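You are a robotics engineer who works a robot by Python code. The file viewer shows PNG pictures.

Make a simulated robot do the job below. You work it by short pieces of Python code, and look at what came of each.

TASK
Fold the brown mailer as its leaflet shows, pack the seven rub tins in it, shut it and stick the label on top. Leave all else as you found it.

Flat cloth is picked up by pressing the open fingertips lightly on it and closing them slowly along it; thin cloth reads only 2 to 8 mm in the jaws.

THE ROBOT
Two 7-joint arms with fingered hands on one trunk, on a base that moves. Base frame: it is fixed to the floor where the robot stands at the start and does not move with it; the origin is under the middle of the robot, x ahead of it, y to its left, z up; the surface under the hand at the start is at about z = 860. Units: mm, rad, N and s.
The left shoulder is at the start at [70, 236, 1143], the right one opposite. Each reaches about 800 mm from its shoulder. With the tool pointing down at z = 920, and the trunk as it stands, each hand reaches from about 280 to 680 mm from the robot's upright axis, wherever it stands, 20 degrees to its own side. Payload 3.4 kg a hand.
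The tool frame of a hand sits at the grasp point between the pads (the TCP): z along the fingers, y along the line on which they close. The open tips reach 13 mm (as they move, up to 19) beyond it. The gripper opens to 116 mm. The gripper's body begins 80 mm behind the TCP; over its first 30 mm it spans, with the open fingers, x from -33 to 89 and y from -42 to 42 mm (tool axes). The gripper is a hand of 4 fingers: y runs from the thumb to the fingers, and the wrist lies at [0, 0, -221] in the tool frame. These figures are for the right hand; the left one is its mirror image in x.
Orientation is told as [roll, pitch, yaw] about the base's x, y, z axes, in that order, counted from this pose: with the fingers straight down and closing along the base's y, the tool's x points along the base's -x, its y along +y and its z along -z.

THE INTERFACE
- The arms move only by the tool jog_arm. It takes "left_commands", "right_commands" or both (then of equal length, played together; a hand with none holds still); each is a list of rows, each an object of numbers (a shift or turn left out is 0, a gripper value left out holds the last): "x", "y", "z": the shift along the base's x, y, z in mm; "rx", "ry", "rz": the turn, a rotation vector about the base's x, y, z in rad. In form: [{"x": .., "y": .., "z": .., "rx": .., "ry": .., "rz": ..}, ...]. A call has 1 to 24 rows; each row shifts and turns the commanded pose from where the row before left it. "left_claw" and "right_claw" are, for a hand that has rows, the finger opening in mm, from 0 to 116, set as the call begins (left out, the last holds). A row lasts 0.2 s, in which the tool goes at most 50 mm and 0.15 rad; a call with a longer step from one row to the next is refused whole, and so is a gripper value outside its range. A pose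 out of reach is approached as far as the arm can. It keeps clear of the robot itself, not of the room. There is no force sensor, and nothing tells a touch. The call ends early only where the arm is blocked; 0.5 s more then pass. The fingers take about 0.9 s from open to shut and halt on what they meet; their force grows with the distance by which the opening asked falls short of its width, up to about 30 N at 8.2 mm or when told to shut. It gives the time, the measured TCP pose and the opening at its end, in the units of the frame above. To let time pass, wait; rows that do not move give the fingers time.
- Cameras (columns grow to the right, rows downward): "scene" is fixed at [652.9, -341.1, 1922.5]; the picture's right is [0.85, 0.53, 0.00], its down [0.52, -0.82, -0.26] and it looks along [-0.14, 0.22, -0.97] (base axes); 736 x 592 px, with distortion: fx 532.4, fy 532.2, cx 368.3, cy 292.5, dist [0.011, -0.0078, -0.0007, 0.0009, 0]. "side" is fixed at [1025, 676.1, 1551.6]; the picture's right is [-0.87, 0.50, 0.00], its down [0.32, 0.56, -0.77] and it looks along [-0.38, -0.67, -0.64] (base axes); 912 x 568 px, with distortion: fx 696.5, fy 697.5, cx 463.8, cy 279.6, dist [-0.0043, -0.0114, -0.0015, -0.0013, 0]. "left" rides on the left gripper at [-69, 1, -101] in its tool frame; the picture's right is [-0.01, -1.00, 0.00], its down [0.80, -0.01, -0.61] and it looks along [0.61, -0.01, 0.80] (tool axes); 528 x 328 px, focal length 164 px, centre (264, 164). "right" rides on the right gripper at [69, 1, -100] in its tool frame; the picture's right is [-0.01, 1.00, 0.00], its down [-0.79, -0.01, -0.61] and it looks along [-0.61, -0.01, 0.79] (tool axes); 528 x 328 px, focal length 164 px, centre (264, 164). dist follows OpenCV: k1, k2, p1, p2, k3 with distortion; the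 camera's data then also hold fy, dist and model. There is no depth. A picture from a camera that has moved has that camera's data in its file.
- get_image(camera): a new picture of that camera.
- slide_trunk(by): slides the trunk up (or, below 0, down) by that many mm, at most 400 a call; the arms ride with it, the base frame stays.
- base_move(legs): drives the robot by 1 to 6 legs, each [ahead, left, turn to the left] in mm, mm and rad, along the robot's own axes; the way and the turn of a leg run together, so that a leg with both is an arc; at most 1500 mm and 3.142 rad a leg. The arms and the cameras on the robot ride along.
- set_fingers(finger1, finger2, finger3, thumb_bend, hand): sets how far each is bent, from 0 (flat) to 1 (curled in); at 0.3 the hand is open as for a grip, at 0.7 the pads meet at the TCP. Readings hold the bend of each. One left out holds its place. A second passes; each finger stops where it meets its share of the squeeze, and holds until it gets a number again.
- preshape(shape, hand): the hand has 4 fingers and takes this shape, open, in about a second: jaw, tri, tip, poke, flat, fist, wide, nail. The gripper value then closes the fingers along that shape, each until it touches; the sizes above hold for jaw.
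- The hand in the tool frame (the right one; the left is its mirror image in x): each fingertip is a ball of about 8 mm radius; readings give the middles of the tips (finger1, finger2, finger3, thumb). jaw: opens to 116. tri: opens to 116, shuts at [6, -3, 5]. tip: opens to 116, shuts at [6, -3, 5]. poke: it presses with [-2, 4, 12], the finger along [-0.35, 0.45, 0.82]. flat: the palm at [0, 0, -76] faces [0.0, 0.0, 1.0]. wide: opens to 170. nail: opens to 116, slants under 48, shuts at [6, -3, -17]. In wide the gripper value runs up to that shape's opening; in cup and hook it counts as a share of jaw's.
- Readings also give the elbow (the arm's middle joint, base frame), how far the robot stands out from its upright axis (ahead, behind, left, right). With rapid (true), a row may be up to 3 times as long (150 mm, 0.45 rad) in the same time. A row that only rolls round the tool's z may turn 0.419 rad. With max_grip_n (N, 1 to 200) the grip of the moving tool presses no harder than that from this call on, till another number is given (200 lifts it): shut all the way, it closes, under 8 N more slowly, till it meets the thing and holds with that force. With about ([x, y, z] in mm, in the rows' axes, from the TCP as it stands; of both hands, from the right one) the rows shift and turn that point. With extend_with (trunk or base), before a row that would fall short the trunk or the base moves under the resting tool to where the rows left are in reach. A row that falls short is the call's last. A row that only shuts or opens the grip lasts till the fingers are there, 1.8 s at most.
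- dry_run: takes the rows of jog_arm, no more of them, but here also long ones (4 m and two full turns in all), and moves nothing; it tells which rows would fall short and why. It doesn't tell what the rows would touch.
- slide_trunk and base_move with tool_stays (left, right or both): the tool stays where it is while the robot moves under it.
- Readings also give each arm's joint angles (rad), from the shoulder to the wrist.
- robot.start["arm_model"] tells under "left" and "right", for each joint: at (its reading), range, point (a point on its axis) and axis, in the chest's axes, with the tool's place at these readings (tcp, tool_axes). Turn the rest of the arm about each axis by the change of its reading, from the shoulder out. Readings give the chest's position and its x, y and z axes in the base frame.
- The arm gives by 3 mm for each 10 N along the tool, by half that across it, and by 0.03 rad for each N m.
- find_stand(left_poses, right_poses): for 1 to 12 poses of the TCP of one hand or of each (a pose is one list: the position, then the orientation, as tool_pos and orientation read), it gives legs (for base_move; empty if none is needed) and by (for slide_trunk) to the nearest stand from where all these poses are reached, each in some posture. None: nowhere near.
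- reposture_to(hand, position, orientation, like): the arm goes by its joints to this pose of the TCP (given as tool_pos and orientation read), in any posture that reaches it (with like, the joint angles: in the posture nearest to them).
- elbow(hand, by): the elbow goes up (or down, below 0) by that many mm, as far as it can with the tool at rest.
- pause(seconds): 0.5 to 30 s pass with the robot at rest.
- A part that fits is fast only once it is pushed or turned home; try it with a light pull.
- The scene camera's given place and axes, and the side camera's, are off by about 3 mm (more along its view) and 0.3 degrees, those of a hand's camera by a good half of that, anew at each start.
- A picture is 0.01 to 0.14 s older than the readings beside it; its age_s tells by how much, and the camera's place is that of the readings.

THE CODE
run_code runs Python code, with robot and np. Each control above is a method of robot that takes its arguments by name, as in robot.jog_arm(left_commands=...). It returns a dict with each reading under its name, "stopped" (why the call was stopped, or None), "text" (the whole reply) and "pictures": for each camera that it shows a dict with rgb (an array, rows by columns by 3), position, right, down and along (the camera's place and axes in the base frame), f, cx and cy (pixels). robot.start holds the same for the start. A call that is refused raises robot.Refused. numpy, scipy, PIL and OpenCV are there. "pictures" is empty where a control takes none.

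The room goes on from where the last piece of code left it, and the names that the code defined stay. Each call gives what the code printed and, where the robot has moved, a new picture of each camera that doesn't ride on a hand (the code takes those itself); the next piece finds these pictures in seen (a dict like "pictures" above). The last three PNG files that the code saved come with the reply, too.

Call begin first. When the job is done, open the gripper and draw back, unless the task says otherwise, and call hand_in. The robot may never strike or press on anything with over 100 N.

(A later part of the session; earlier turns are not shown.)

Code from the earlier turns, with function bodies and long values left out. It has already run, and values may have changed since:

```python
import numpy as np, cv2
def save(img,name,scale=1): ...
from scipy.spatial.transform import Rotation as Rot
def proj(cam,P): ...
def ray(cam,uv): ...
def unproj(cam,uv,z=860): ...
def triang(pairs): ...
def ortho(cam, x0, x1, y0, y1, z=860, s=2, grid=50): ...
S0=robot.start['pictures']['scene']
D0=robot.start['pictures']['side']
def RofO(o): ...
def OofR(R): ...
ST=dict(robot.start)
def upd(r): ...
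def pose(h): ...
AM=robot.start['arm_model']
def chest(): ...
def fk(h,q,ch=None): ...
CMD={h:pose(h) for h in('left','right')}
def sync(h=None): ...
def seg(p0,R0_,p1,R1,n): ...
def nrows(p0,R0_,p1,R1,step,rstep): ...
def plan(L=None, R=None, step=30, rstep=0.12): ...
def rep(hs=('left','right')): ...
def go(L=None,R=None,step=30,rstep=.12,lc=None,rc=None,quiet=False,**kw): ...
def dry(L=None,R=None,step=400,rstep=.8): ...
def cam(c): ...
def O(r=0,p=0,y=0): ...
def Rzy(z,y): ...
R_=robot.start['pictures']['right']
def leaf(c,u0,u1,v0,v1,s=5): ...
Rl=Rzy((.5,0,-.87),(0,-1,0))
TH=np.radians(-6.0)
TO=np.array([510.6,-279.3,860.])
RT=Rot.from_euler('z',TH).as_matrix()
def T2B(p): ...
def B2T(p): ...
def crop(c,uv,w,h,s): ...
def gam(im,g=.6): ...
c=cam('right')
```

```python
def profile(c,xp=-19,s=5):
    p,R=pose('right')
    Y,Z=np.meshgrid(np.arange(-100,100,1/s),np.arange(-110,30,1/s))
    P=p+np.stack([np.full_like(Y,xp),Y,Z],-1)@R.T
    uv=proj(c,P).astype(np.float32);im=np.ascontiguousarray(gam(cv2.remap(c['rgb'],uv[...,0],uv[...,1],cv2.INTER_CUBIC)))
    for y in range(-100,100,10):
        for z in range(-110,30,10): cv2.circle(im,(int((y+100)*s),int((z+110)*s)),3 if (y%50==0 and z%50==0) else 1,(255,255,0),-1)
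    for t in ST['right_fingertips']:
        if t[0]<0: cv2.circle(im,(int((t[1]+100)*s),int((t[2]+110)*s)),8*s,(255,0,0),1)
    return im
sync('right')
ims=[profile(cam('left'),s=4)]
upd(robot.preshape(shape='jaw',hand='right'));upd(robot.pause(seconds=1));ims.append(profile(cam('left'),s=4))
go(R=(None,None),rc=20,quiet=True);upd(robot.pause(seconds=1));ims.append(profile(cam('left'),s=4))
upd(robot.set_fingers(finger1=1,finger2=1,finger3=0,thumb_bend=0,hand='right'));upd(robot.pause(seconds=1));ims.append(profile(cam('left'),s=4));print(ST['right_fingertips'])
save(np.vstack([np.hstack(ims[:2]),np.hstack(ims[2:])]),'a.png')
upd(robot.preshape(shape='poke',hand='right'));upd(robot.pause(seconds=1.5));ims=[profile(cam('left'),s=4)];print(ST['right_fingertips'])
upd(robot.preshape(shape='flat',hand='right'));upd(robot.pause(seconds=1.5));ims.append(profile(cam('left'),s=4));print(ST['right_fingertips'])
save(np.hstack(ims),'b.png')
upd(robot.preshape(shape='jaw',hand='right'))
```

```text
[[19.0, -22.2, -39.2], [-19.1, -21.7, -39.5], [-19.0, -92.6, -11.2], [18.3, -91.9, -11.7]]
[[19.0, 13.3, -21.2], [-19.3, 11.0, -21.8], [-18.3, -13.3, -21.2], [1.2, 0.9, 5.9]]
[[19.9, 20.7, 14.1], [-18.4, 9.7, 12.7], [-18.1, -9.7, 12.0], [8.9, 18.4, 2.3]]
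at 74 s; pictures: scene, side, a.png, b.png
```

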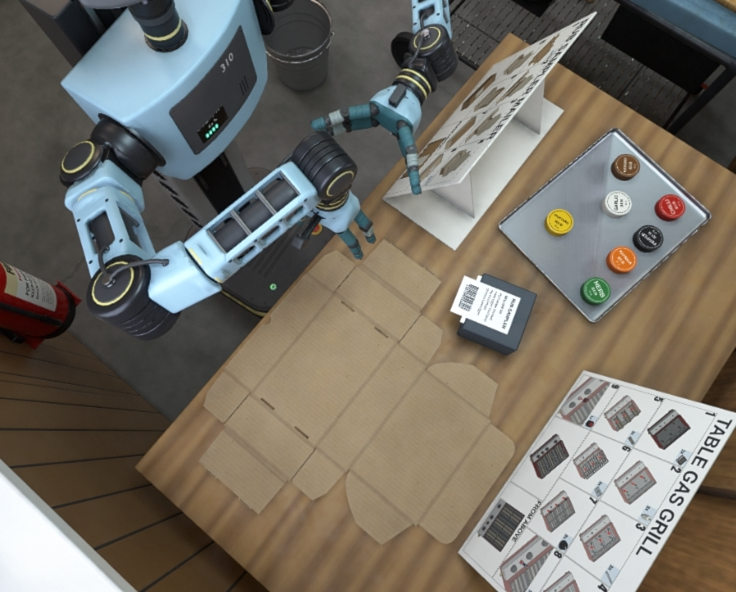

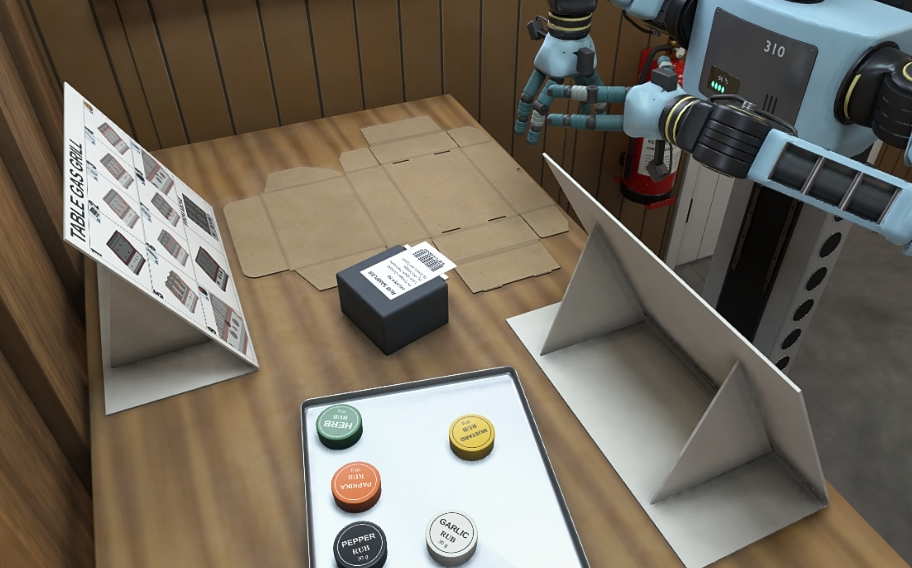

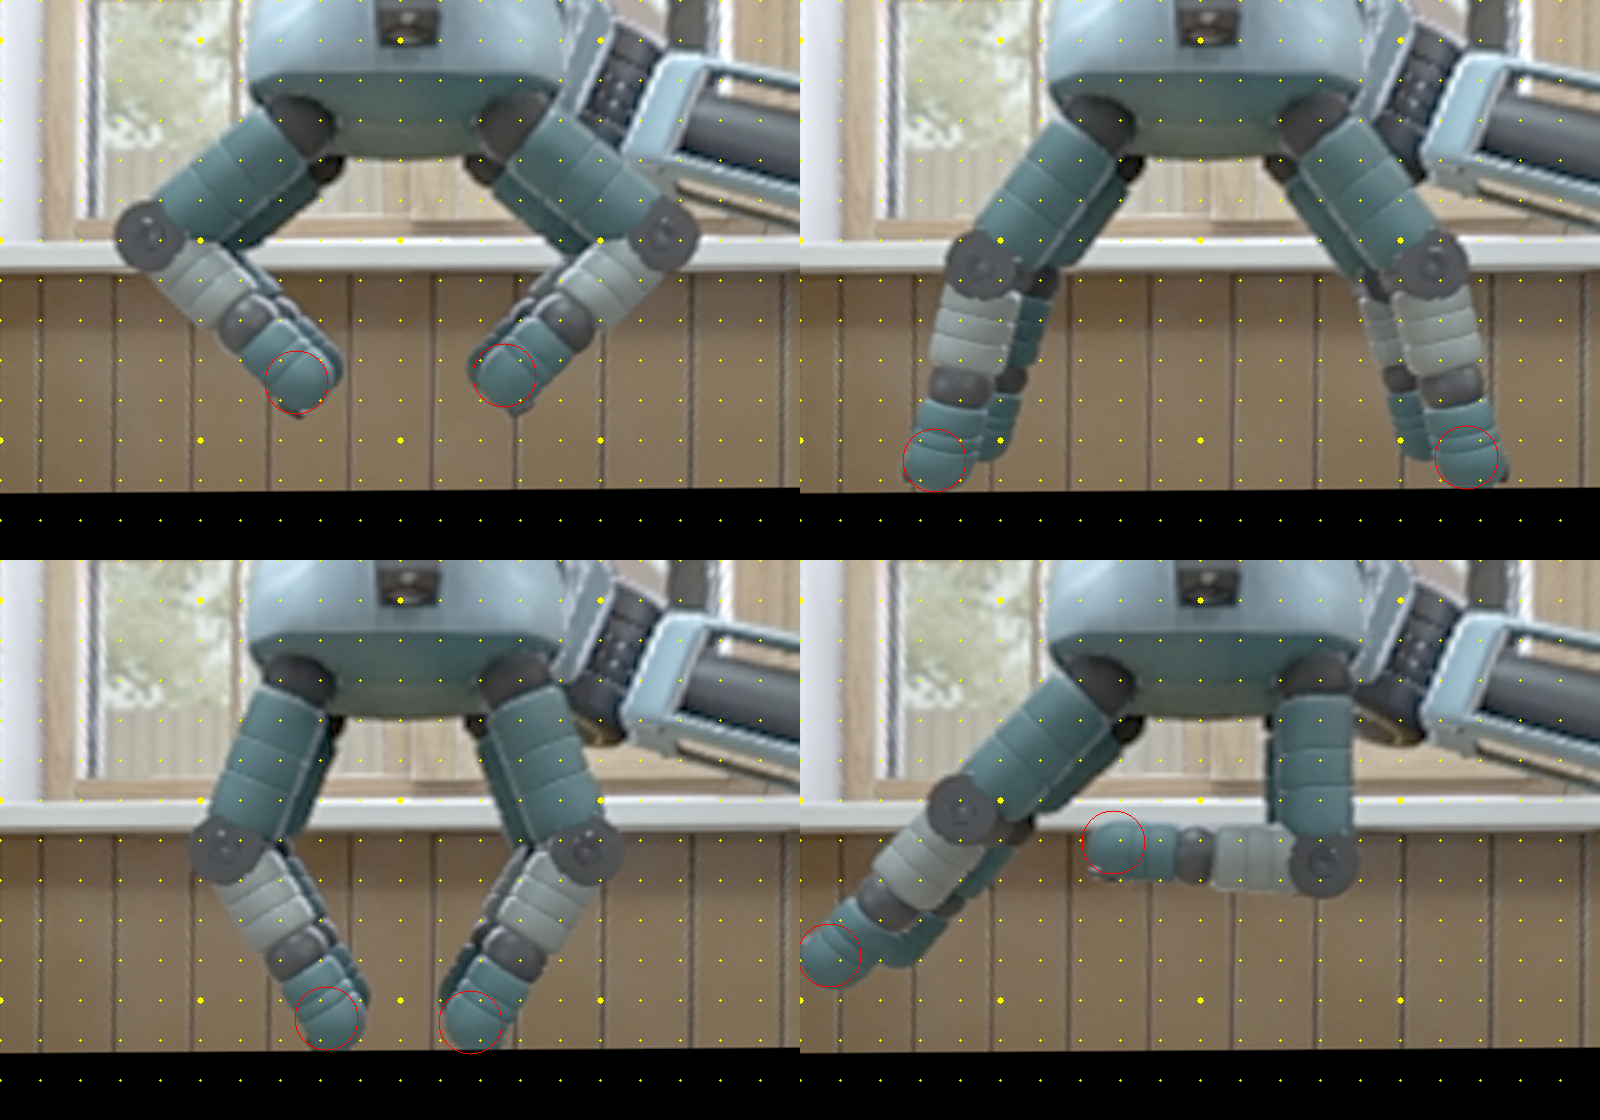

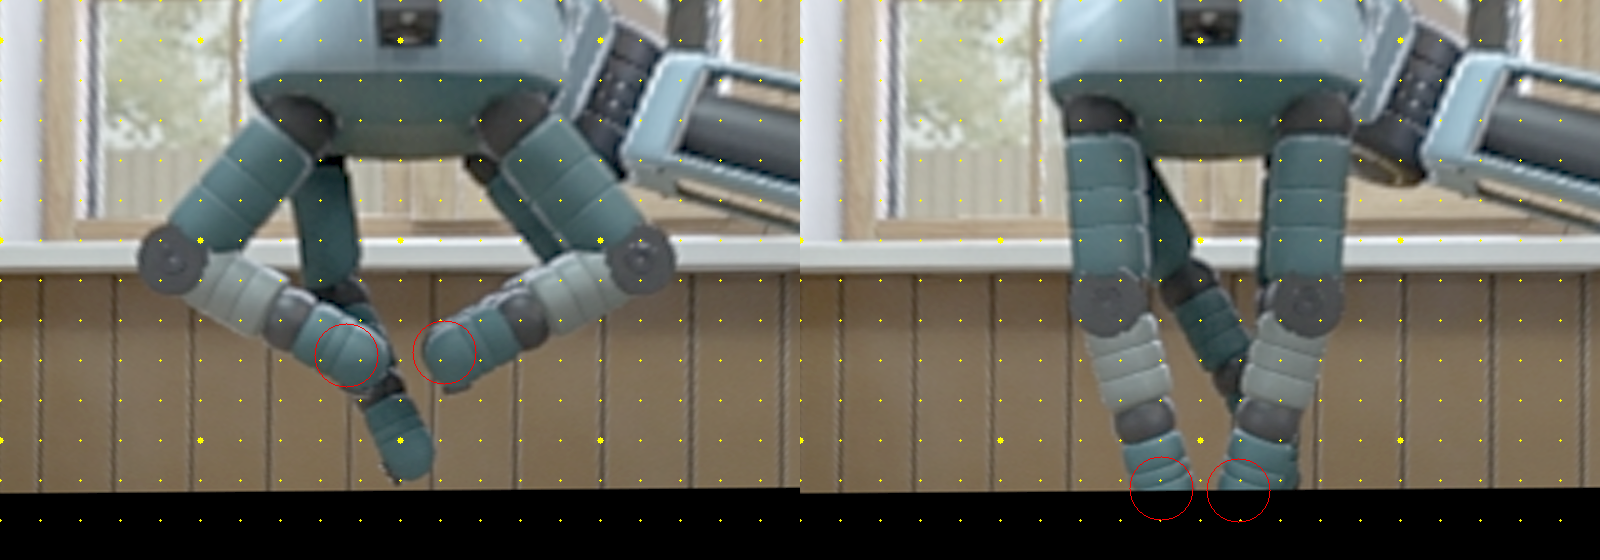

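```python
def fkf(h,q,ch):
    m=AMN[h];R=np.eye(3);t=np.zeros(3);pts=np.zeros((7,3));axs=np.zeros((7,3))
    for i in range(7):
        p=m['p'][i];a=m['a'][i];pts[i]=R@p+t;axs[i]=R@a
        d=q[i]-m['at'][i];K=m['K'][i];Ri=np.eye(3)+np.sin(d)*K+(1-np.cos(d))*m['K2'][i]
        t=R@(p-Ri@p)+t;R=R@Ri
    cp,cR=ch
    return cR@(R@m['tcp']+t)+cp,cR@R@m['ta'],pts@cR.T+cp,axs@cR.T
AMN={}
for h in AM:
    m=AM[h];a=np.array(m['axis']);a/=np.linalg.norm(a,axis=1)[:,None]
    K=[np.array([[0,-v[2],v[1]],[v[2],0,-v[0]],[-v[1],v[0],0]]) for v in a]
    U,_,Vt=np.linalg.svd(np.array(m['tool_axes']).T)
    AMN[h]=dict(p=np.array(m['point']),a=a,K=K,K2=[k@k for k in K],at=np.array(m['at']),tcp=np.array(m['tcp']),ta=U@Vt,lo=np.array(m['range'])[:,0],hi=np.array(m['range'])[:,1])
def jac(h,q,ch):
    P,R,pts,axs=fkf(h,q,ch);return P,R,pts,np.vstack([np.cross(axs,P-pts).T/200,axs.T])
def ik(h,p,R,q,ch,it=60):
    q=np.array(q,float);m=AMN[h]
    for _ in range(it):
        P,Rr,pts,J=jac(h,q,ch);e=np.r_[(p-P)/200,cv2.Rodrigues(R@Rr.T)[0].ravel()]
        n=np.linalg.norm(e)
        if n<2e-3:return q,True
        e=e*min(1,.5/n)
        dq=J.T@np.linalg.solve(J@J.T+2e-3*np.eye(6),e)
        bad=((q+dq)>m['hi'])|((q+dq)<m['lo'])
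        if bad.any():
            J[:,bad]=0;dq=J.T@np.linalg.solve(J@J.T+2e-3*np.eye(6),e)
        q=np.clip(q+dq,m['lo'],m['hi'])
    return q,False
def stand(u,v,hd,z):
    p=T2B((u,v,0));p[2]=z;return p,Rot.from_euler('z',TH+np.radians(hd)).as_matrix()
def dleaf(P,u0,v0,v1):
    # distance of T-frame points to a leaflet rectangle
    e=np.array([.506,0,.862]);d=P-np.array([u0,0,3]);s=np.clip(d@e,0,305)
    Q=np.array([u0,0,3])+s[:,None]*e;Q[:,1]=np.clip(P[:,1],v0,v1);return np.linalg.norm(P-Q,axis=1)
def clear(h,q,ch=None):
    ch=ch or chest();P,R,pts,_=fkf(h,q,ch)
    L=[];rad=[]
    for a,b,r in[(pts[1],pts[3],58),(pts[3],pts[5],55),(pts[5],P-R[:,2]*80,48)]:
        L+=list(np.linspace(a,b,6));rad+=[r]*6
    L.append(P+R@np.array([72 if h=='right' else -72,0,-103]));rad.append(20)
    L=B2T(np.array(L));rad=np.array(rad)
    sill=np.hypot(np.maximum(L[:,1]+385,0),np.maximum(np.abs(L[:,2]-295)-25,0))
    tab=np.hypot(np.maximum(-168-L[:,0],0),np.maximum(L[:,2],0))
    disp=np.linalg.norm(np.maximum(np.abs(L-[196,281,38])-[70,70,38],0),axis=1)
    d=dict(wall=(L[:,1]+440-rad).min(),sill=(sill-rad).min(),leaf=(dleaf(L,-133,355,775)-rad).min(),grill=(dleaf(L,406,-105,315)-rad).min(),tab=(tab-rad).min(),disp=(disp-rad).min())
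    k=min(d,key=d.get);return k,round(d[k])
def margin(h,q): m=AMN[h];return float(np.minimum(q-m['lo'],m['hi']-q).min())
def sols(h,p,R,ch,n=40,seed=0):
    rng=np.random.default_rng(seed);m=AMN[h];out=[]
    for _ in range(n):
        q,ok=ik(h,np.array(p,float),R,m['lo']+(m['hi']-m['lo'])*(.15+.7*rng.random(7)),ch)
        if ok: out.append(q)
    return sorted(out,key=lambda q:-margin(h,q))
def show(h,p,R,ch,k=5,n=40):
    for q in sols(h,p,R,ch,n)[:k]: print('  ',h,np.round(q,2),'m%.2f'%margin(h,q),'elbT',np.round(B2T(fkf(h,q,ch)[2][3])),clear(h,q,ch))
def RT_(z,y): return RT@Rzy(z,y)
def follow(h,q,wps,ch):
    P,R,_,_=fkf(h,q,ch);out=[]
    for p1,R1 in wps:
        n=nrows(P,R,p1,R1,25,.1);rv=Rot.from_matrix(R1@R.T).as_rotvec()
        for i in range(1,n+1):
            q,ok=ik(h,P+(np.array(p1)-P)*i/n,Rot.from_rotvec(rv*i/n).as_matrix()@R,q,ch);out.append((q,ok))
        P,R=np.array(p1,float),R1
    return out
o=follow('right',robot.start['right_joint angles'],[((410,-250,1080),O(0,0,90))],chest());print(np.round(o[-1][0],2))
o=follow('left',robot.start['left_joint angles'],[((400,-36,1200),O()),((330,100,1200),O(0,0,85)),((340,290,1180),O(0,0,170)),((380,290,1100),Rl)],chest());print(np.round(o[-1][0],2))
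ch=stand(-450,140,-18,1243)
s30,c30=.5,.866
for y in(1,-1):
    print('front scoop',y);show('right',T2B((-130,-30,15)),RT_((s30,0,-c30),(y,0,0)),ch)
    print('hold',y);show('left',T2B((20,60,15)),RT_((0,-.3,-1),(y,0,0)),ch)
```

```text
[-0.29  2.37  0.52  1.93 -0.81  1.41  0.63]
[ 2.64  1.52 -1.98  2.43 -1.46  1.64  2.48]
front scoop 1
   right [ 1.36  0.63 -2.09  2.3   0.44 -1.24  1.68] m0.22 elbT [-286. -309.  322.] ('sill', 18)
   right [ 0.73  0.75 -1.5   2.3   0.29 -1.41  1.24] m0.22 elbT [-368. -307.  222.] ('sill', 34)
   right [-0.11  0.38 -0.74  2.3  -0.06 -1.49  0.52] m0.22 elbT [-492. -181.  122.] ('tab', 36)
   right [-0.31  0.13 -0.58  2.3  -0.19 -1.46  0.24] m0.22 elbT [-522. -105.  116.] ('tab', 36)
   right [ 0.96  0.74 -1.72  2.3   0.35 -1.36  1.39] m0.22 elbT [-339. -315.  254.] ('sill', 14)
hold 1
   left [ 1.13  0.63 -1.5   1.68  1.26 -1.14  1.36] m0.83 elbT [-65. 411. 283.] ('leaf', 8)
   left [ 0.92  0.6  -1.24  1.68  1.12 -1.28  1.3 ] m0.73 elbT [-83. 410. 245.] ('leaf', 5)
   left [ 0.87  0.59 -1.18  1.68 -2.06  1.32 -1.87] m0.69 elbT [-89. 409. 235.] ('leaf', 5)
   left [ 0.87  0.58 -1.17  1.68  1.09 -1.32  1.27] m0.69 elbT [-89. 408. 235.] ('leaf', 5)
   left [ 1.47  0.6  -1.92  1.68  1.48 -0.89  1.42] m0.64 elbT [-44. 396. 348.] ('leaf', 25)
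front scoop -1
   right [ 1.56  0.52 -2.26  2.3   0.48 -1.16 -1.28] m0.22 elbT [-258. -291.  364.] ('tab', 36)
   right [ 1.62  0.47 -2.31  2.3   0.49 -1.13 -1.22] m0.22 elbT [-250. -283.  377.] ('tab', 36)
   right [ 1.23  0.68 -1.97  2.3   0.41 -1.29 -1.56] m0.22 elbT [-304. -314.  298.] ('sill', 13)
   right [-0.09  0.4  -0.76  2.3  -0.04 -1.49 -2.59] m0.22 elbT [-488. -187.  123.] ('tab', 36)
   right [ 1.48  0.57 -2.19  2.3   0.46 -1.2  -1.36] m0.22 elbT [-270. -301.  345.] ('sill', 30)
hold -1
   left [ 1.22  0.64 -1.62  1.68  1.32 -1.07 -1.76] m0.84 elbT [-58. 409. 301.] ('leaf', 10)
   left [ 0.91  0.6  -1.23  1.68 -2.02  1.29  1.29] m0.72 elbT [-84. 410. 243.] ('leaf', 5)
   left [ 0.82  0.57 -1.12  1.68 -2.09  1.35  1.26] m0.66 elbT [-94. 406. 226.] ('leaf', 5)
   left [ 0.82  0.57 -1.12  1.68 -2.09  1.35  1.25] m0.66 elbT [-95. 406. 226.] ('leaf', 5)
   left [ 0.82  0.57 -1.11  1.68  1.05 -1.35 -1.89] m0.65 elbT [-95. 406. 226.] ('leaf', 5)
at 74 s; pictures: none, as the robot has not moved
```

```python
def evalpath(h,wps,ch,k=6,n=60):
    res=[]
    for q in sols(h,wps[0][0],wps[0][1],ch,n):
        if any(np.abs(q-r[2]).max()<.25 for r in res):continue
        o=[(q,True)]+follow(h,q,wps[1:],ch)
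        cl=min((clear(h,x[0],ch) for x in o[::2]),key=lambda t:t[1])
        res.append((min(margin(h,x[0]) for x in o) if all(x[1] for x in o) else -1,cl,q,o[-1][0]))
    res.sort(key=lambda r:-min(r[0]*150,r[1][1]))
    for r in res[:k]:print('  ',h,'m%.2f'%r[0],r[1],np.round(r[2],2),np.round(B2T(fkf(h,r[2],ch)[2][3])),'->',np.round(r[3],2))
    return res
for st in[(-480,100,-14,1290),(-480,60,-8,1320),(-500,120,-20,1330)]:
    ch=stand(*st);print(st)
    evalpath('right',[(T2B((-130,-30,120)),RT_((.5,0,-.866),(1,0,0))),(T2B((-140,-30,15)),RT_((.5,0,-.866),(1,0,0))),(T2B((-50,-30,80)),RT_((.5,0,-.866),(1,0,0))),(T2B((0,-130,80)),RT_((0,0,-1),(0,1,0)))],ch,4)
    evalpath('left',[(T2B((20,60,120)),RT_((0,-.3,-1),(1,0,0))),(T2B((20,60,15)),RT_((0,-.3,-1),(1,0,0))),(T2B((0,130,80)),RT_((0,0,-1),(0,1,0)))],ch,4)
```

```text
(-480, 100, -14, 1290)
   right m0.19 ('sill', 39) [ 1.56  0.53 -2.02  2.32  0.7  -1.31  1.77] [-257. -316.  417.] -> [ 1.64  0.35 -2.1   1.34  1.77 -1.1  -0.9 ]
   right m0.19 ('tab', 49) [ 0.2   0.36 -0.9   2.33  0.04 -1.75  0.74] [-422. -234.  176.] -> [ 0.92  0.34 -1.    1.34  0.9  -1.69 -1.04]
   right m0.14 ('tab', 49) [-0.22 -0.08 -0.64  2.32 -0.35 -1.67  0.2 ] [-496.  -99.  160.] -> [ 0.7   0.13 -0.59  1.34  0.47 -1.87 -1.26]
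   right m0.19 ('sill', 18) [ 0.56  0.56 -1.18  2.32  0.29 -1.69  1.09] [-364. -296.  229.] -> [ 1.11  0.42 -1.3   1.34  1.15 -1.54 -0.95]
   left m0.68 ('tab', 48) [ 1.43  0.65 -1.69  1.65 -1.6   1.1  -1.91] [-97. 398. 394.] -> [ 1.37  0.68 -1.72  1.71 -1.77  1.32 -0.26]
   left m0.47 ('tab', 48) [ 1.19  0.65 -1.39  1.65 -1.77  1.27 -1.93] [-109.  400.  348.] -> [ 1.07  0.67 -1.34  1.71 -1.97  1.53 -0.32]
   left m0.23 ('tab', 48) [ 0.92  0.56 -1.03  1.65  1.16 -1.48  1.14] [-129.  387.  293.] -> [ 0.72  0.53 -0.9   1.71  0.88 -1.78  2.67]
   left m0.22 ('tab', 48) [ 1.11  0.63 -1.29  1.65  1.31 -1.33  1.2 ] [-113.  398.  333.] -> [ 0.97  0.65 -1.21  1.71  1.1  -1.6   2.79]
(-480, 60, -8, 1320)
   right m0.22 ('tab', 49) [ 1.54  0.42 -2.11  2.28  0.65 -1.35  1.97] [-201. -305.  438.] -> [ 1.67  0.36 -2.25  1.42  1.81 -0.96 -0.76]
   right m0.18 ('tab', 49) [-0.31 -0.07 -0.67  2.28 -0.45 -1.56  0.32] [-502. -136.  195.] -> [ 0.59  0.18 -0.58  1.42  0.46 -1.83 -1.16]
   right m0.24 ('sill', 11) [ 1.23  0.54 -1.86  2.28  0.52 -1.5   1.74] [-232. -329.  371.] -> [ 1.51  0.45 -1.99  1.42  1.59 -1.12 -0.74]
   right m0.24 ('sill', 4) [ 0.31  0.46 -1.1   2.28  0.05 -1.71  1.04] [-368. -292.  221.] -> [ 0.94  0.46 -1.18  1.42  1.01 -1.56 -0.86]
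   left m0.70 ('tab', 48) [ 1.34  0.59 -1.66  1.56 -1.63  1.1  -2.04] [-129.  381.  401.] -> [ 1.27  0.62 -1.68  1.62 -1.83  1.31 -0.39]
   left m0.34 ('tab', 48) [ 1.1   0.58 -1.34  1.56  1.32 -1.28  1.07] [-144.  380.  355.] -> [ 0.96  0.6  -1.27  1.62  1.07 -1.53  2.67]
   left m0.39 ('tab', 48) [ 1.    0.55 -1.21  1.56 -1.9   1.35 -2.1 ] [-152.  376.  336.] -> [ 0.84  0.56 -1.11  1.62 -2.17  1.61 -0.53]
   left m0.27 ('tab', 48) [ 0.86  0.49 -1.02  1.56  1.11 -1.46  1.  ] [-165.  365.  307.] -> [ 0.67  0.46 -0.87  1.62  0.78 -1.74  2.51]
(-500, 120, -20, 1330)
   right m0.39 ('tab', 49) [ 0.11  0.22 -0.81  2.13 -0.01 -1.57  0.51] [-484. -179.  203.] -> [ 0.96  0.07 -0.97  0.91  0.77 -1.56 -1.27]
   right m0.39 ('tab', 49) [ 1.45  0.46 -2.02  2.13  0.63 -1.18  1.62] [-313. -303.  428.] -> [ 1.45  0.11 -2.02  0.91  1.77 -1.13 -1.14]
   right m0.29 ('tab', 49) [-0.1  -0.01 -0.64  2.13 -0.2  -1.54  0.22] [-513. -103.  196.] -> [ 0.87 -0.01 -0.73  0.91  0.53 -1.62 -1.36]
   right m0.39 ('sill', 34) [ 0.75  0.54 -1.38  2.13  0.38 -1.46  1.11] [-394. -293.  293.] -> [ 1.2   0.16 -1.51  0.91  1.28 -1.35 -1.15]
   left m0.74 ('tab', 48) [ 1.34  0.71 -1.69  1.59 -1.65  1.03 -1.92] [-96. 393. 415.] -> [ 1.26  0.73 -1.69  1.64 -1.83  1.27 -0.26]
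   left m0.37 ('tab', 48) [ 0.89  0.65 -1.08  1.59 -1.98  1.35 -2.  ] [-127.  391.  334.] -> [ 0.7   0.62 -0.95  1.64 -2.24  1.63 -0.45]
   left m0.26 ('tab', 48) [ 0.97  0.68 -1.2   1.59  1.23 -1.29  1.16] [-119.  394.  349.] -> [ 0.8   0.67 -1.09  1.64  0.99 -1.56  2.75]
   left m0.22 ('tab', 48) [ 0.72  0.55 -0.84  1.59  1.01 -1.49  1.07] [-147.  376.  299.] -> [ 0.51  0.45 -0.65  1.64  0.66 -1.78  2.54]
at 74 s; pictures: none, as the robot has not moved
```

```python
def check(L=None,R=None,ch=None,pr=True):
    ch=ch or chest();ok=True
    for h,W in(('left',L),('right',R)):
        if W is None:continue
        if isinstance(W,tuple):W=[W]
        cur=CMD[h];wp=[]
        for w in W:
            cur=(cur[0] if w[0] is None else np.array(w[0],float),cur[1] if w[1] is None else w[1]);wp.append(cur)
        o=follow(h,np.array(ST[h+'_joint angles']),wp,ch)
        cl=min((clear(h,x[0],ch) for x in o),key=lambda t:t[1]);mg=min(margin(h,x[0]) for x in o);rk=all(x[1] for x in o)
        good=rk and cl[1]>5;ok&=good
        if pr or not good:print('check',h,'reach',rk,'margin %.2f'%mg,cl,'qend',np.round(o[-1][0],2))
    return ok
def sgo(L=None,R=None,**k):
    if not check(L,R,pr=False): raise RuntimeError('check failed')
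    return go(L,R,**k)
def repost(h,p,R,like):
    r=upd(robot.reposture_to(hand=h,position=[float(x) for x in p],orientation=[float(x) for x in OofR(R)],like=[float(x) for x in like]));sync(h);rep([h])
sync()
sgo(R=((380,-260,1080),O(0,0,90)))
upd(robot.preshape(shape='jaw',hand='left'))
upd(robot.slide_trunk(by=165));sync();rep();print(ST['chest position'])
ch=chest()
Rr=Rzy((.3,.1,-.95),(1,.3,0));pr=np.array([370,-200,1120.])
q,ok=ik('right',pr,Rr,[0.2,0.3,-0.85,2.2,0,-1.65,0.6],ch);print(np.round(q,2),ok,clear('right',q))
Rl=Rzy((0,-.3,-1),(-1,-.3,0));pl=np.array([440,60,1230.])
ql,ok=ik('left',pl,Rl,[1.6,0.6,-1.69,1.6,-1.6,1.3,1.2],ch);print(np.round(ql,2),ok,clear('left',ql))
check(L=(pl,Rl))
```

```text
right p [ 380.4 -258.6 1078.7] o [0.0, -0.003, 1.566] err [ 0.4  1.4 -1.3] [ 0.003 -0.    -0.005] open 115.7 q [-0.74  2.    1.19  2.06 -1.1   1.75  0.89] elb [ 172. -475. 1234.]
left p [ 417.3    1.8 1315.9] o [0.016, 1.468, 1.585] err [0. 0. 0.] [0. 0. 0.] open 114.8 q [ 1.38  1.04 -1.24  2.06 -0.46  0.63  0.48] elb [ 230.  462. 1283.]
right p [ 378.2 -261.8 1244.7] o [0.0, -0.003, 1.566] err [0. 0. 0.] [0. 0. 0.] open 115.7 q [-0.74  1.99  1.19  2.06 -1.1   1.75  0.9 ] elb [ 169. -474. 1396.]
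[3.3, -0.9, 1303.3]
[ 1.07  1.27 -0.95  2.51  1.36 -1.56  0.89] True ('sill', 108)
[ 1.82  0.66 -1.44  1.77 -1.2   1.54  1.45] True ('leaf', 174)
check left reach True margin 0.45 ('leaf', 174) qend [ 2.05  0.66 -1.71  1.77 -1.04  1.39  1.38]
at 79 s; pictures: scene, side
```

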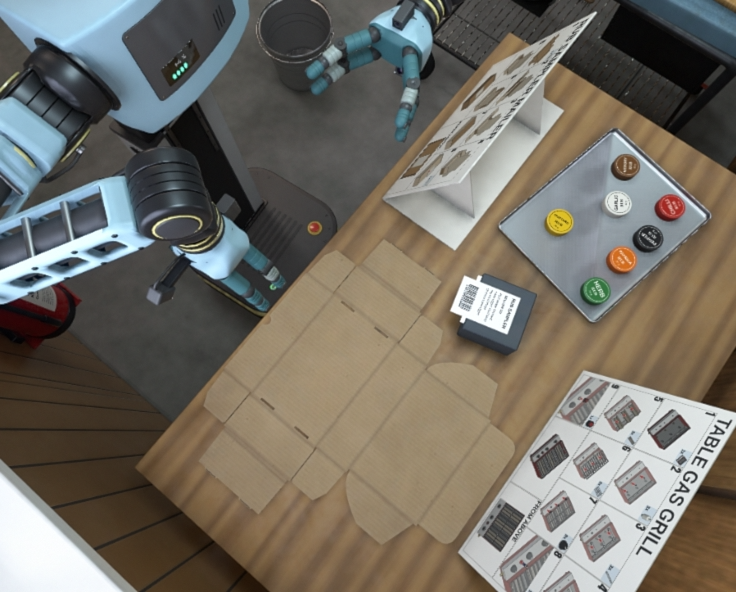

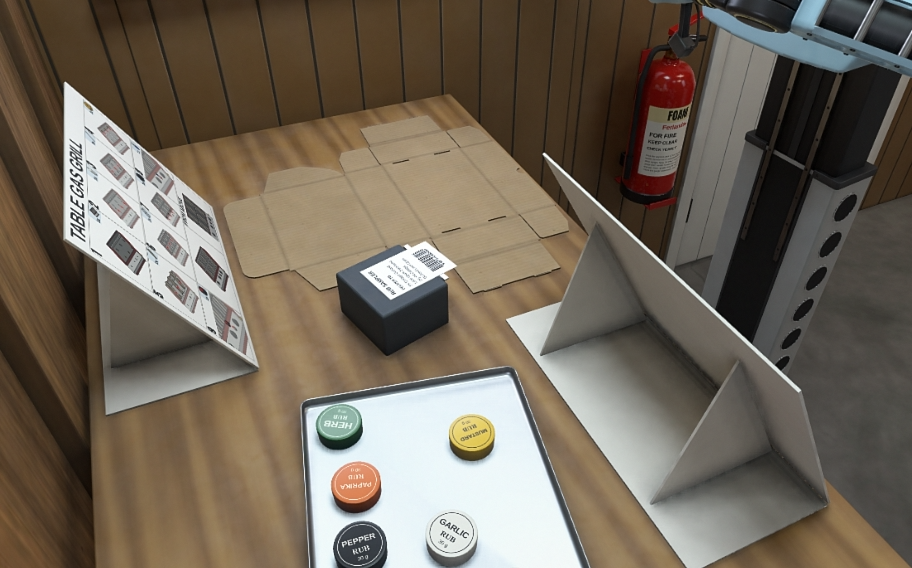

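```python
sgo(L=(pl,Rl),step=40,rstep=.14)
Rr=Rzy((.4,.1,-.9),(1,.3,0));pr=np.array([470,-200,1080.])
q,ok=ik('right',pr,Rr,[0.3,0.3,-0.85,2.2,0,-1.65,0.6],chest());print(np.round(q,2),ok,clear('right',q))
repost('right',pr,Rr,q)
print(ST['stands out'])
```

```text
left p [ 440.9   60.2 1230. ] o [0.081, 0.284, 1.864] err [0.9 0.2 0. ] [-0.004 -0.003  0.002] open 114.8 q [ 2.04  0.68 -1.7   1.79 -1.05  1.39  1.39] elb [ 277.  385. 1407.]
[ 0.39  0.53 -0.29  2.21  0.63 -1.91  0.33] True ('sill', 209)
right p [ 471.1 -200.2 1080. ] o [0.429, -0.024, -1.28] err [0. 0. 0.] [0. 0. 0.] open 115.7 q [ 0.46  0.68 -0.39  2.22  0.76 -1.82  0.45] elb [ 193. -400. 1120.]
[548.0, 263.0, 450.0, 474.0]
at 85 s; pictures: scene, side
```

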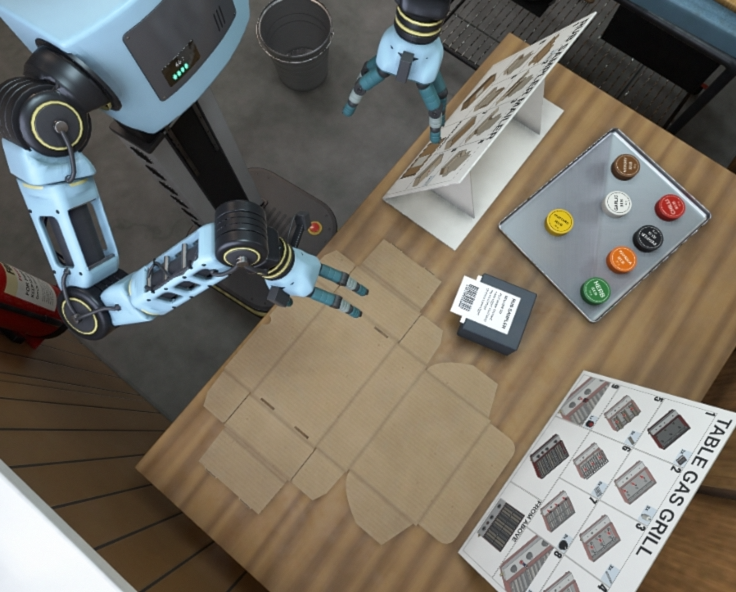

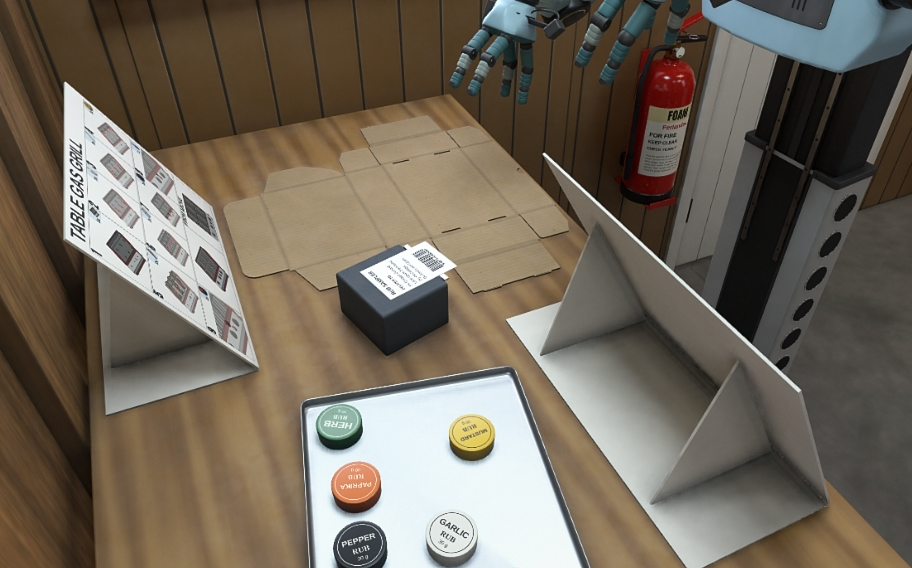

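```python
def base_to(u,v,hd,**k):
    x,y,h=ST['robot x, y, heading'];p=T2B((u,v,0));d=np.array([p[0]-x,p[1]-y])
    a=d@[np.cos(h),np.sin(h)];l=d@[-np.sin(h),np.cos(h)];t=TH+np.radians(hd)-h
    legs=[]
    if np.hypot(a,l)>3:legs.append([float(a),float(l),0.])
    if abs(t)>.01:legs.append([0.,0.,float(t)])
    r=upd(robot.base_move(legs=legs,**k));sync();x,y,h=ST['robot x, y, heading']
    print('stand',np.round(B2T((x,y,860))[:2]),round(np.degrees(h-TH),1),ST['chest position']);rep()
for hd in(6,-5,-17):
    ch=stand(-490,110,hd,1303);print([clear(h,np.array(ST[h+'_joint angles']),ch) for h in('left','right')])
```

```text
[('leaf', 185), ('sill', 61)]
[('leaf', 217), ('sill', 24)]
[('leaf', 256), ('sill', 2)]
at 85 s; pictures: none, as the robot has not moved
```

```python
sgo(R=((470,-90,1030),None))
upd(robot.elbow(hand='right',by=-50));sync();rep(['right'])
ch=stand(-490,110,-17,1303);print([clear(h,np.array(ST[h+'_joint angles']),ch) for h in('left','right')])
if clear('right',np.array(ST['right_joint angles']),ch)[1]>50: base_to(-490,110,-17)
```

```text
right p [ 470.1  -90.4 1030.8] o [0.43, -0.024, -1.281] err [ 0.1 -0.4  0.8] [ 0.    -0.001 -0.001] open 115.7 q [ 0.53  0.43 -0.72  2.1   0.48 -1.79  0.61] elb [ 221. -333. 1094.]
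right p [ 468.7  -89.3 1030.5] o [0.427, -0.021, -1.279] err [0. 0. 0.] [0. 0. 0.] open 115.7 q [ 0.28  0.05 -0.44  2.1   0.08 -1.9   0.2 ] elb [ 168. -238. 1044.]
[('leaf', 255), ('sill', 170)]
stand [-493.  112.] -17.5 [36.0, -115.7, 1305.3]
left p [ 460.5 -232.7 1230.5] o [0.077, 0.282, 1.453] err [0. 0. 0.] [0. 0. 0.] open 114.8 q [ 2.06  0.67 -1.72  1.78 -1.04  1.39  1.38] elb [ 438.  126. 1411.]
right p [ 426.8 -386.  1029.7] o [0.428, -0.025, -1.689] err [0. 0. 0.] [0. 0. 0.] open 115.7 q [ 0.28  0.05 -0.44  2.1   0.08 -1.9   0.2 ] elb [  92. -402. 1048.]
at 90 s; pictures: scene, side
```

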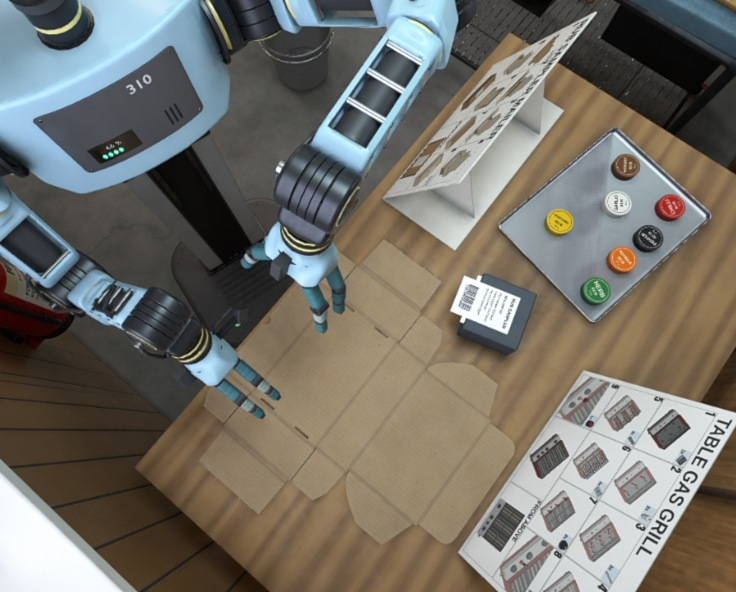

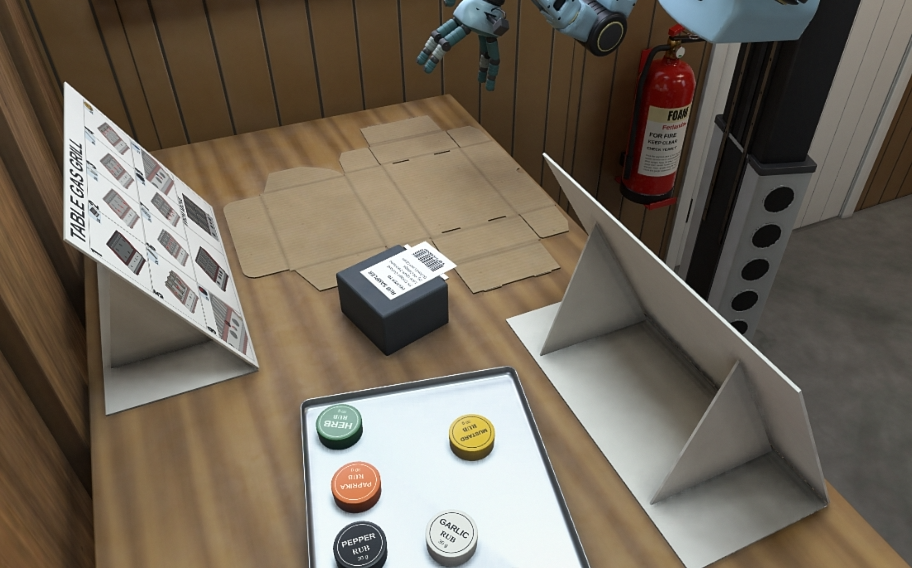

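```python
def orthoT(c,u0,u1,v0,v1,w=3,s=3,grid=20,g=None):
    us=u1-(np.arange(int((u1-u0)*s))+.5)/s; vs=v1-(np.arange(int((v1-v0)*s))+.5)/s
    U,V=np.meshgrid(us,vs,indexing='ij')
    P=TO+np.stack([U,V,np.full_like(U,w)],-1)@RT.T
    uv=proj(c,P).astype(np.float32)
    im=np.ascontiguousarray(cv2.remap(c['rgb'],uv[...,0],uv[...,1],cv2.INTER_CUBIC))
    if g: im=np.ascontiguousarray(gam(im,g))
    if grid:
        for x in range(int(np.ceil(u0/grid)*grid),int(u1)+1,grid):
            r=int((u1-x)*s); cv2.putText(im,str(x),(2,r+4),0,.4,(255,255,0),1)
            for y in range(int(np.ceil(v0/grid)*grid),int(v1)+1,grid):
                cv2.circle(im,(int((v1-y)*s),r),2 if(x%100==0 and y%100==0) else 1,(0,255,255),-1)
        for y in range(int(np.ceil(v0/grid)*grid),int(v1)+1,grid):
            if grid*s>=40 or y%(2*grid)==0: cv2.putText(im,str(y),(int((v1-y)*s)-12,12),0,.4,(255,255,0),1)
    return im
def W(p,z=None,y=None,R=None):
    return (None if p is None else T2B(p), R if R is not None else (None if z is None else RT_(z,y)))
def tips(h):
    p,R=pose(h);return B2T(p+np.array(ST[h+'_fingertips'])@R.T)
sgo(R=W((-130,-150,150)),L=W((0,90,200),(0,-.15,-1),(-1,0,0)))
cL=cam('left')
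save(orthoT(cL,-180,200,-200,300,s=3),'a.png')
save(orthoT(S0,-180,400,-310,310,s=2.4),'b.png')
```

```text
left p [ 519.3 -191.3 1061.3] o [0.004, 0.146, 1.466] err [-0.7 -1.5  1.3] [ 0.003  0.004 -0.001] open 114.8 q [ 1.84  0.71 -1.96  1.8  -1.38  1.18  1.33] elb [ 456.  131. 1353.]
right p [ 365.9 -414.6 1011. ] o [0.428, -0.023, -1.689] err [0.3 0.3 1. ] [ 0.002 -0.    -0.   ] open 115.7 q [ 0.06  0.18 -0.34  2.31  0.14 -1.86  0.15] elb [  26. -413. 1036.]
at 93 s; pictures: scene, side, a.png, b.png
```

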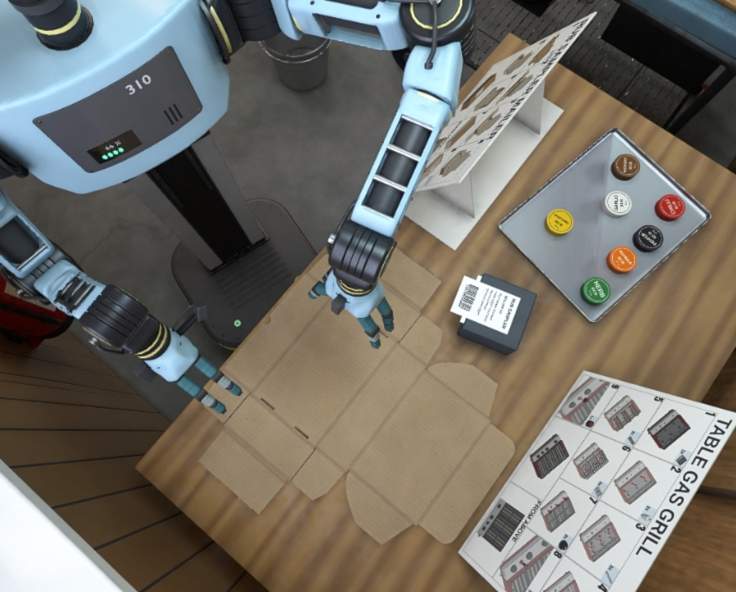

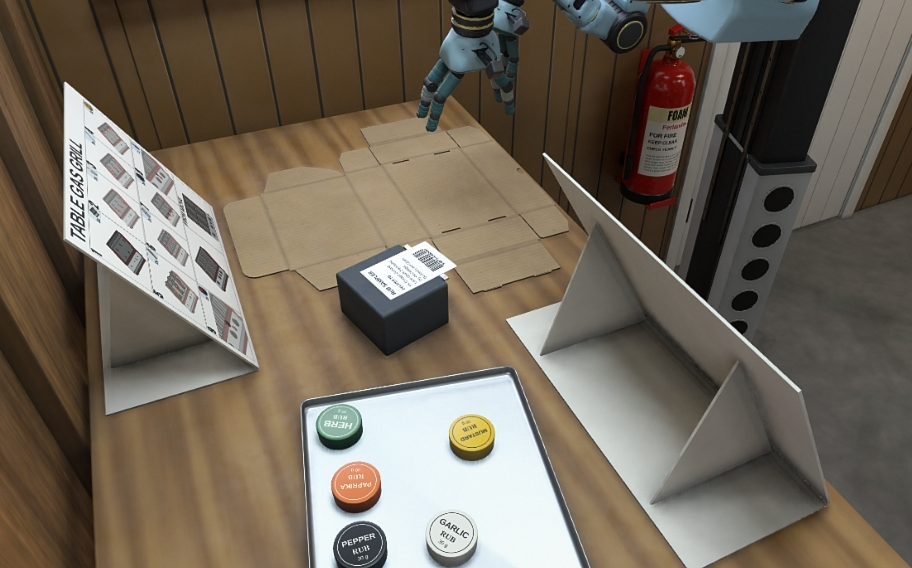

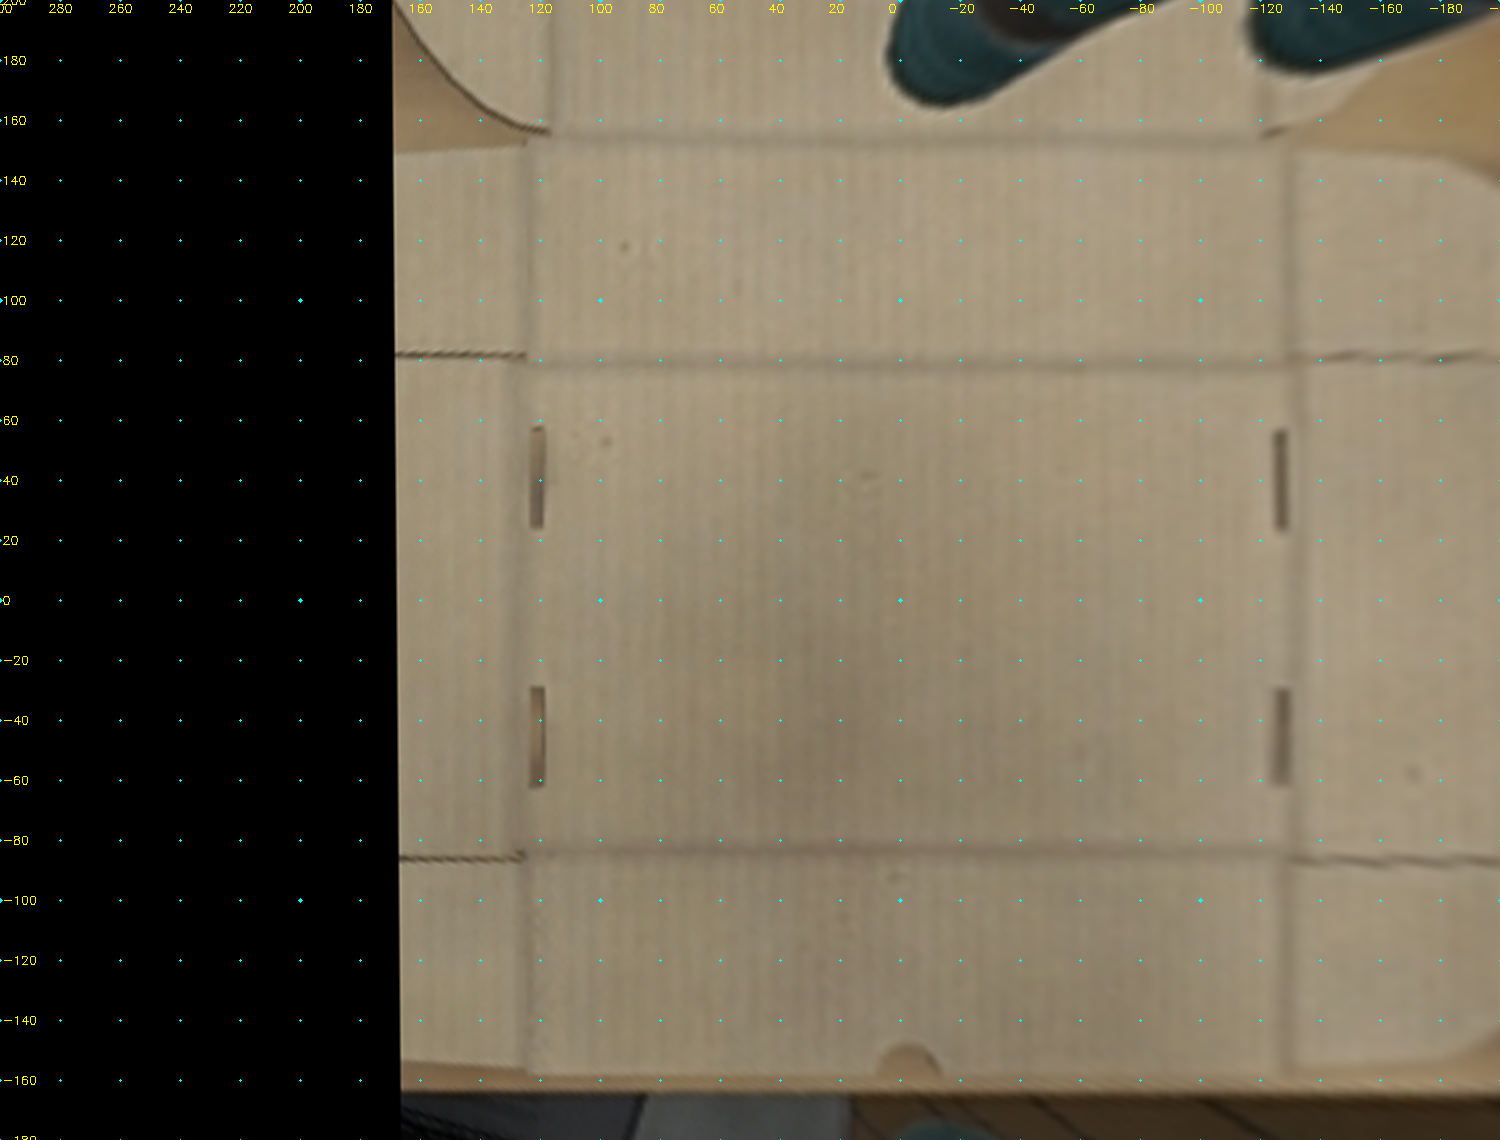

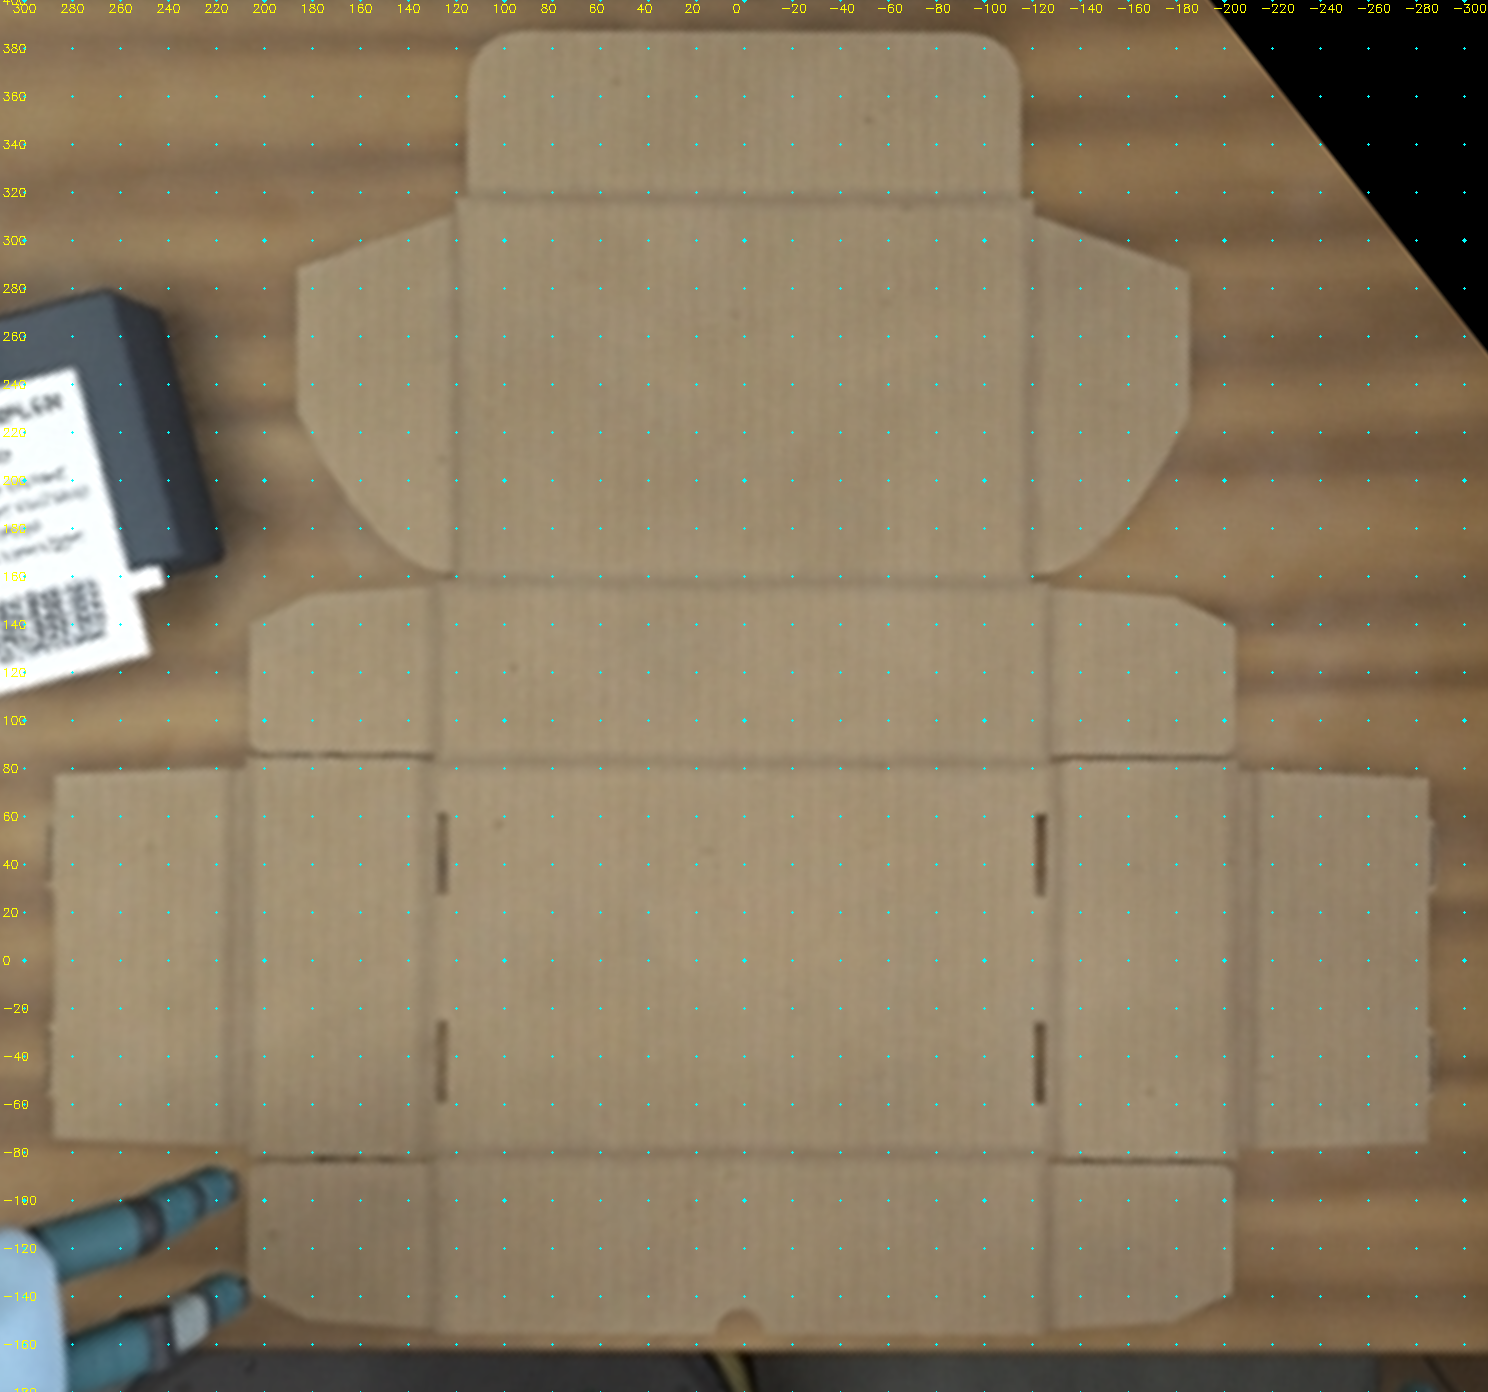

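```python
def errT(h):
    p,R=pose(h);return (p-CMD[h][0])@RT
def cmdT(h): return B2T(CMD[h][0])
def rel(h,d,**k):
    a={'L' if h=='left' else 'R':(CMD[h][0]+RT@np.array(d,float),None)}
    return go(**a,**k)
sgo(L=W((20,70,40),(0,0,-1),(-1,0,0)),lc=50)
upd(robot.pause(seconds=.5));sync('left')
rel('left',(0,0,-18),quiet=True)
for i in range(14):
    rel('left',(0,0,-1),quiet=True)
    e=errT('left');print(np.round(cmdT('left')[2],1),np.round(e,1),np.round(tips('left')[:,2],1),ST['left_opening'])
    if e[2]>2.2:break
```

```text
left p [ 536.  -213.   898.8] o [0.002, -0.003, 1.462] err [-1.8 -1.2 -1.2] [ 0.003  0.002 -0.004] open 49.9 q [ 1.53  0.38 -2.09  1.38 -1.51  1.03  1.3 ] elb [ 462.   40. 1276.]
20.4 [-0.9 -0.7  1.9] [18.8 17.8 17.6 16.5] 50.0
19.4 [ 0.1 -0.7  1.1] [17.  16.  15.8 14.7] 50.0
18.4 [-0.1 -1.5  2.7] [17.6 16.6 16.4 15.3] 50.0
at 98 s; pictures: scene, side
```

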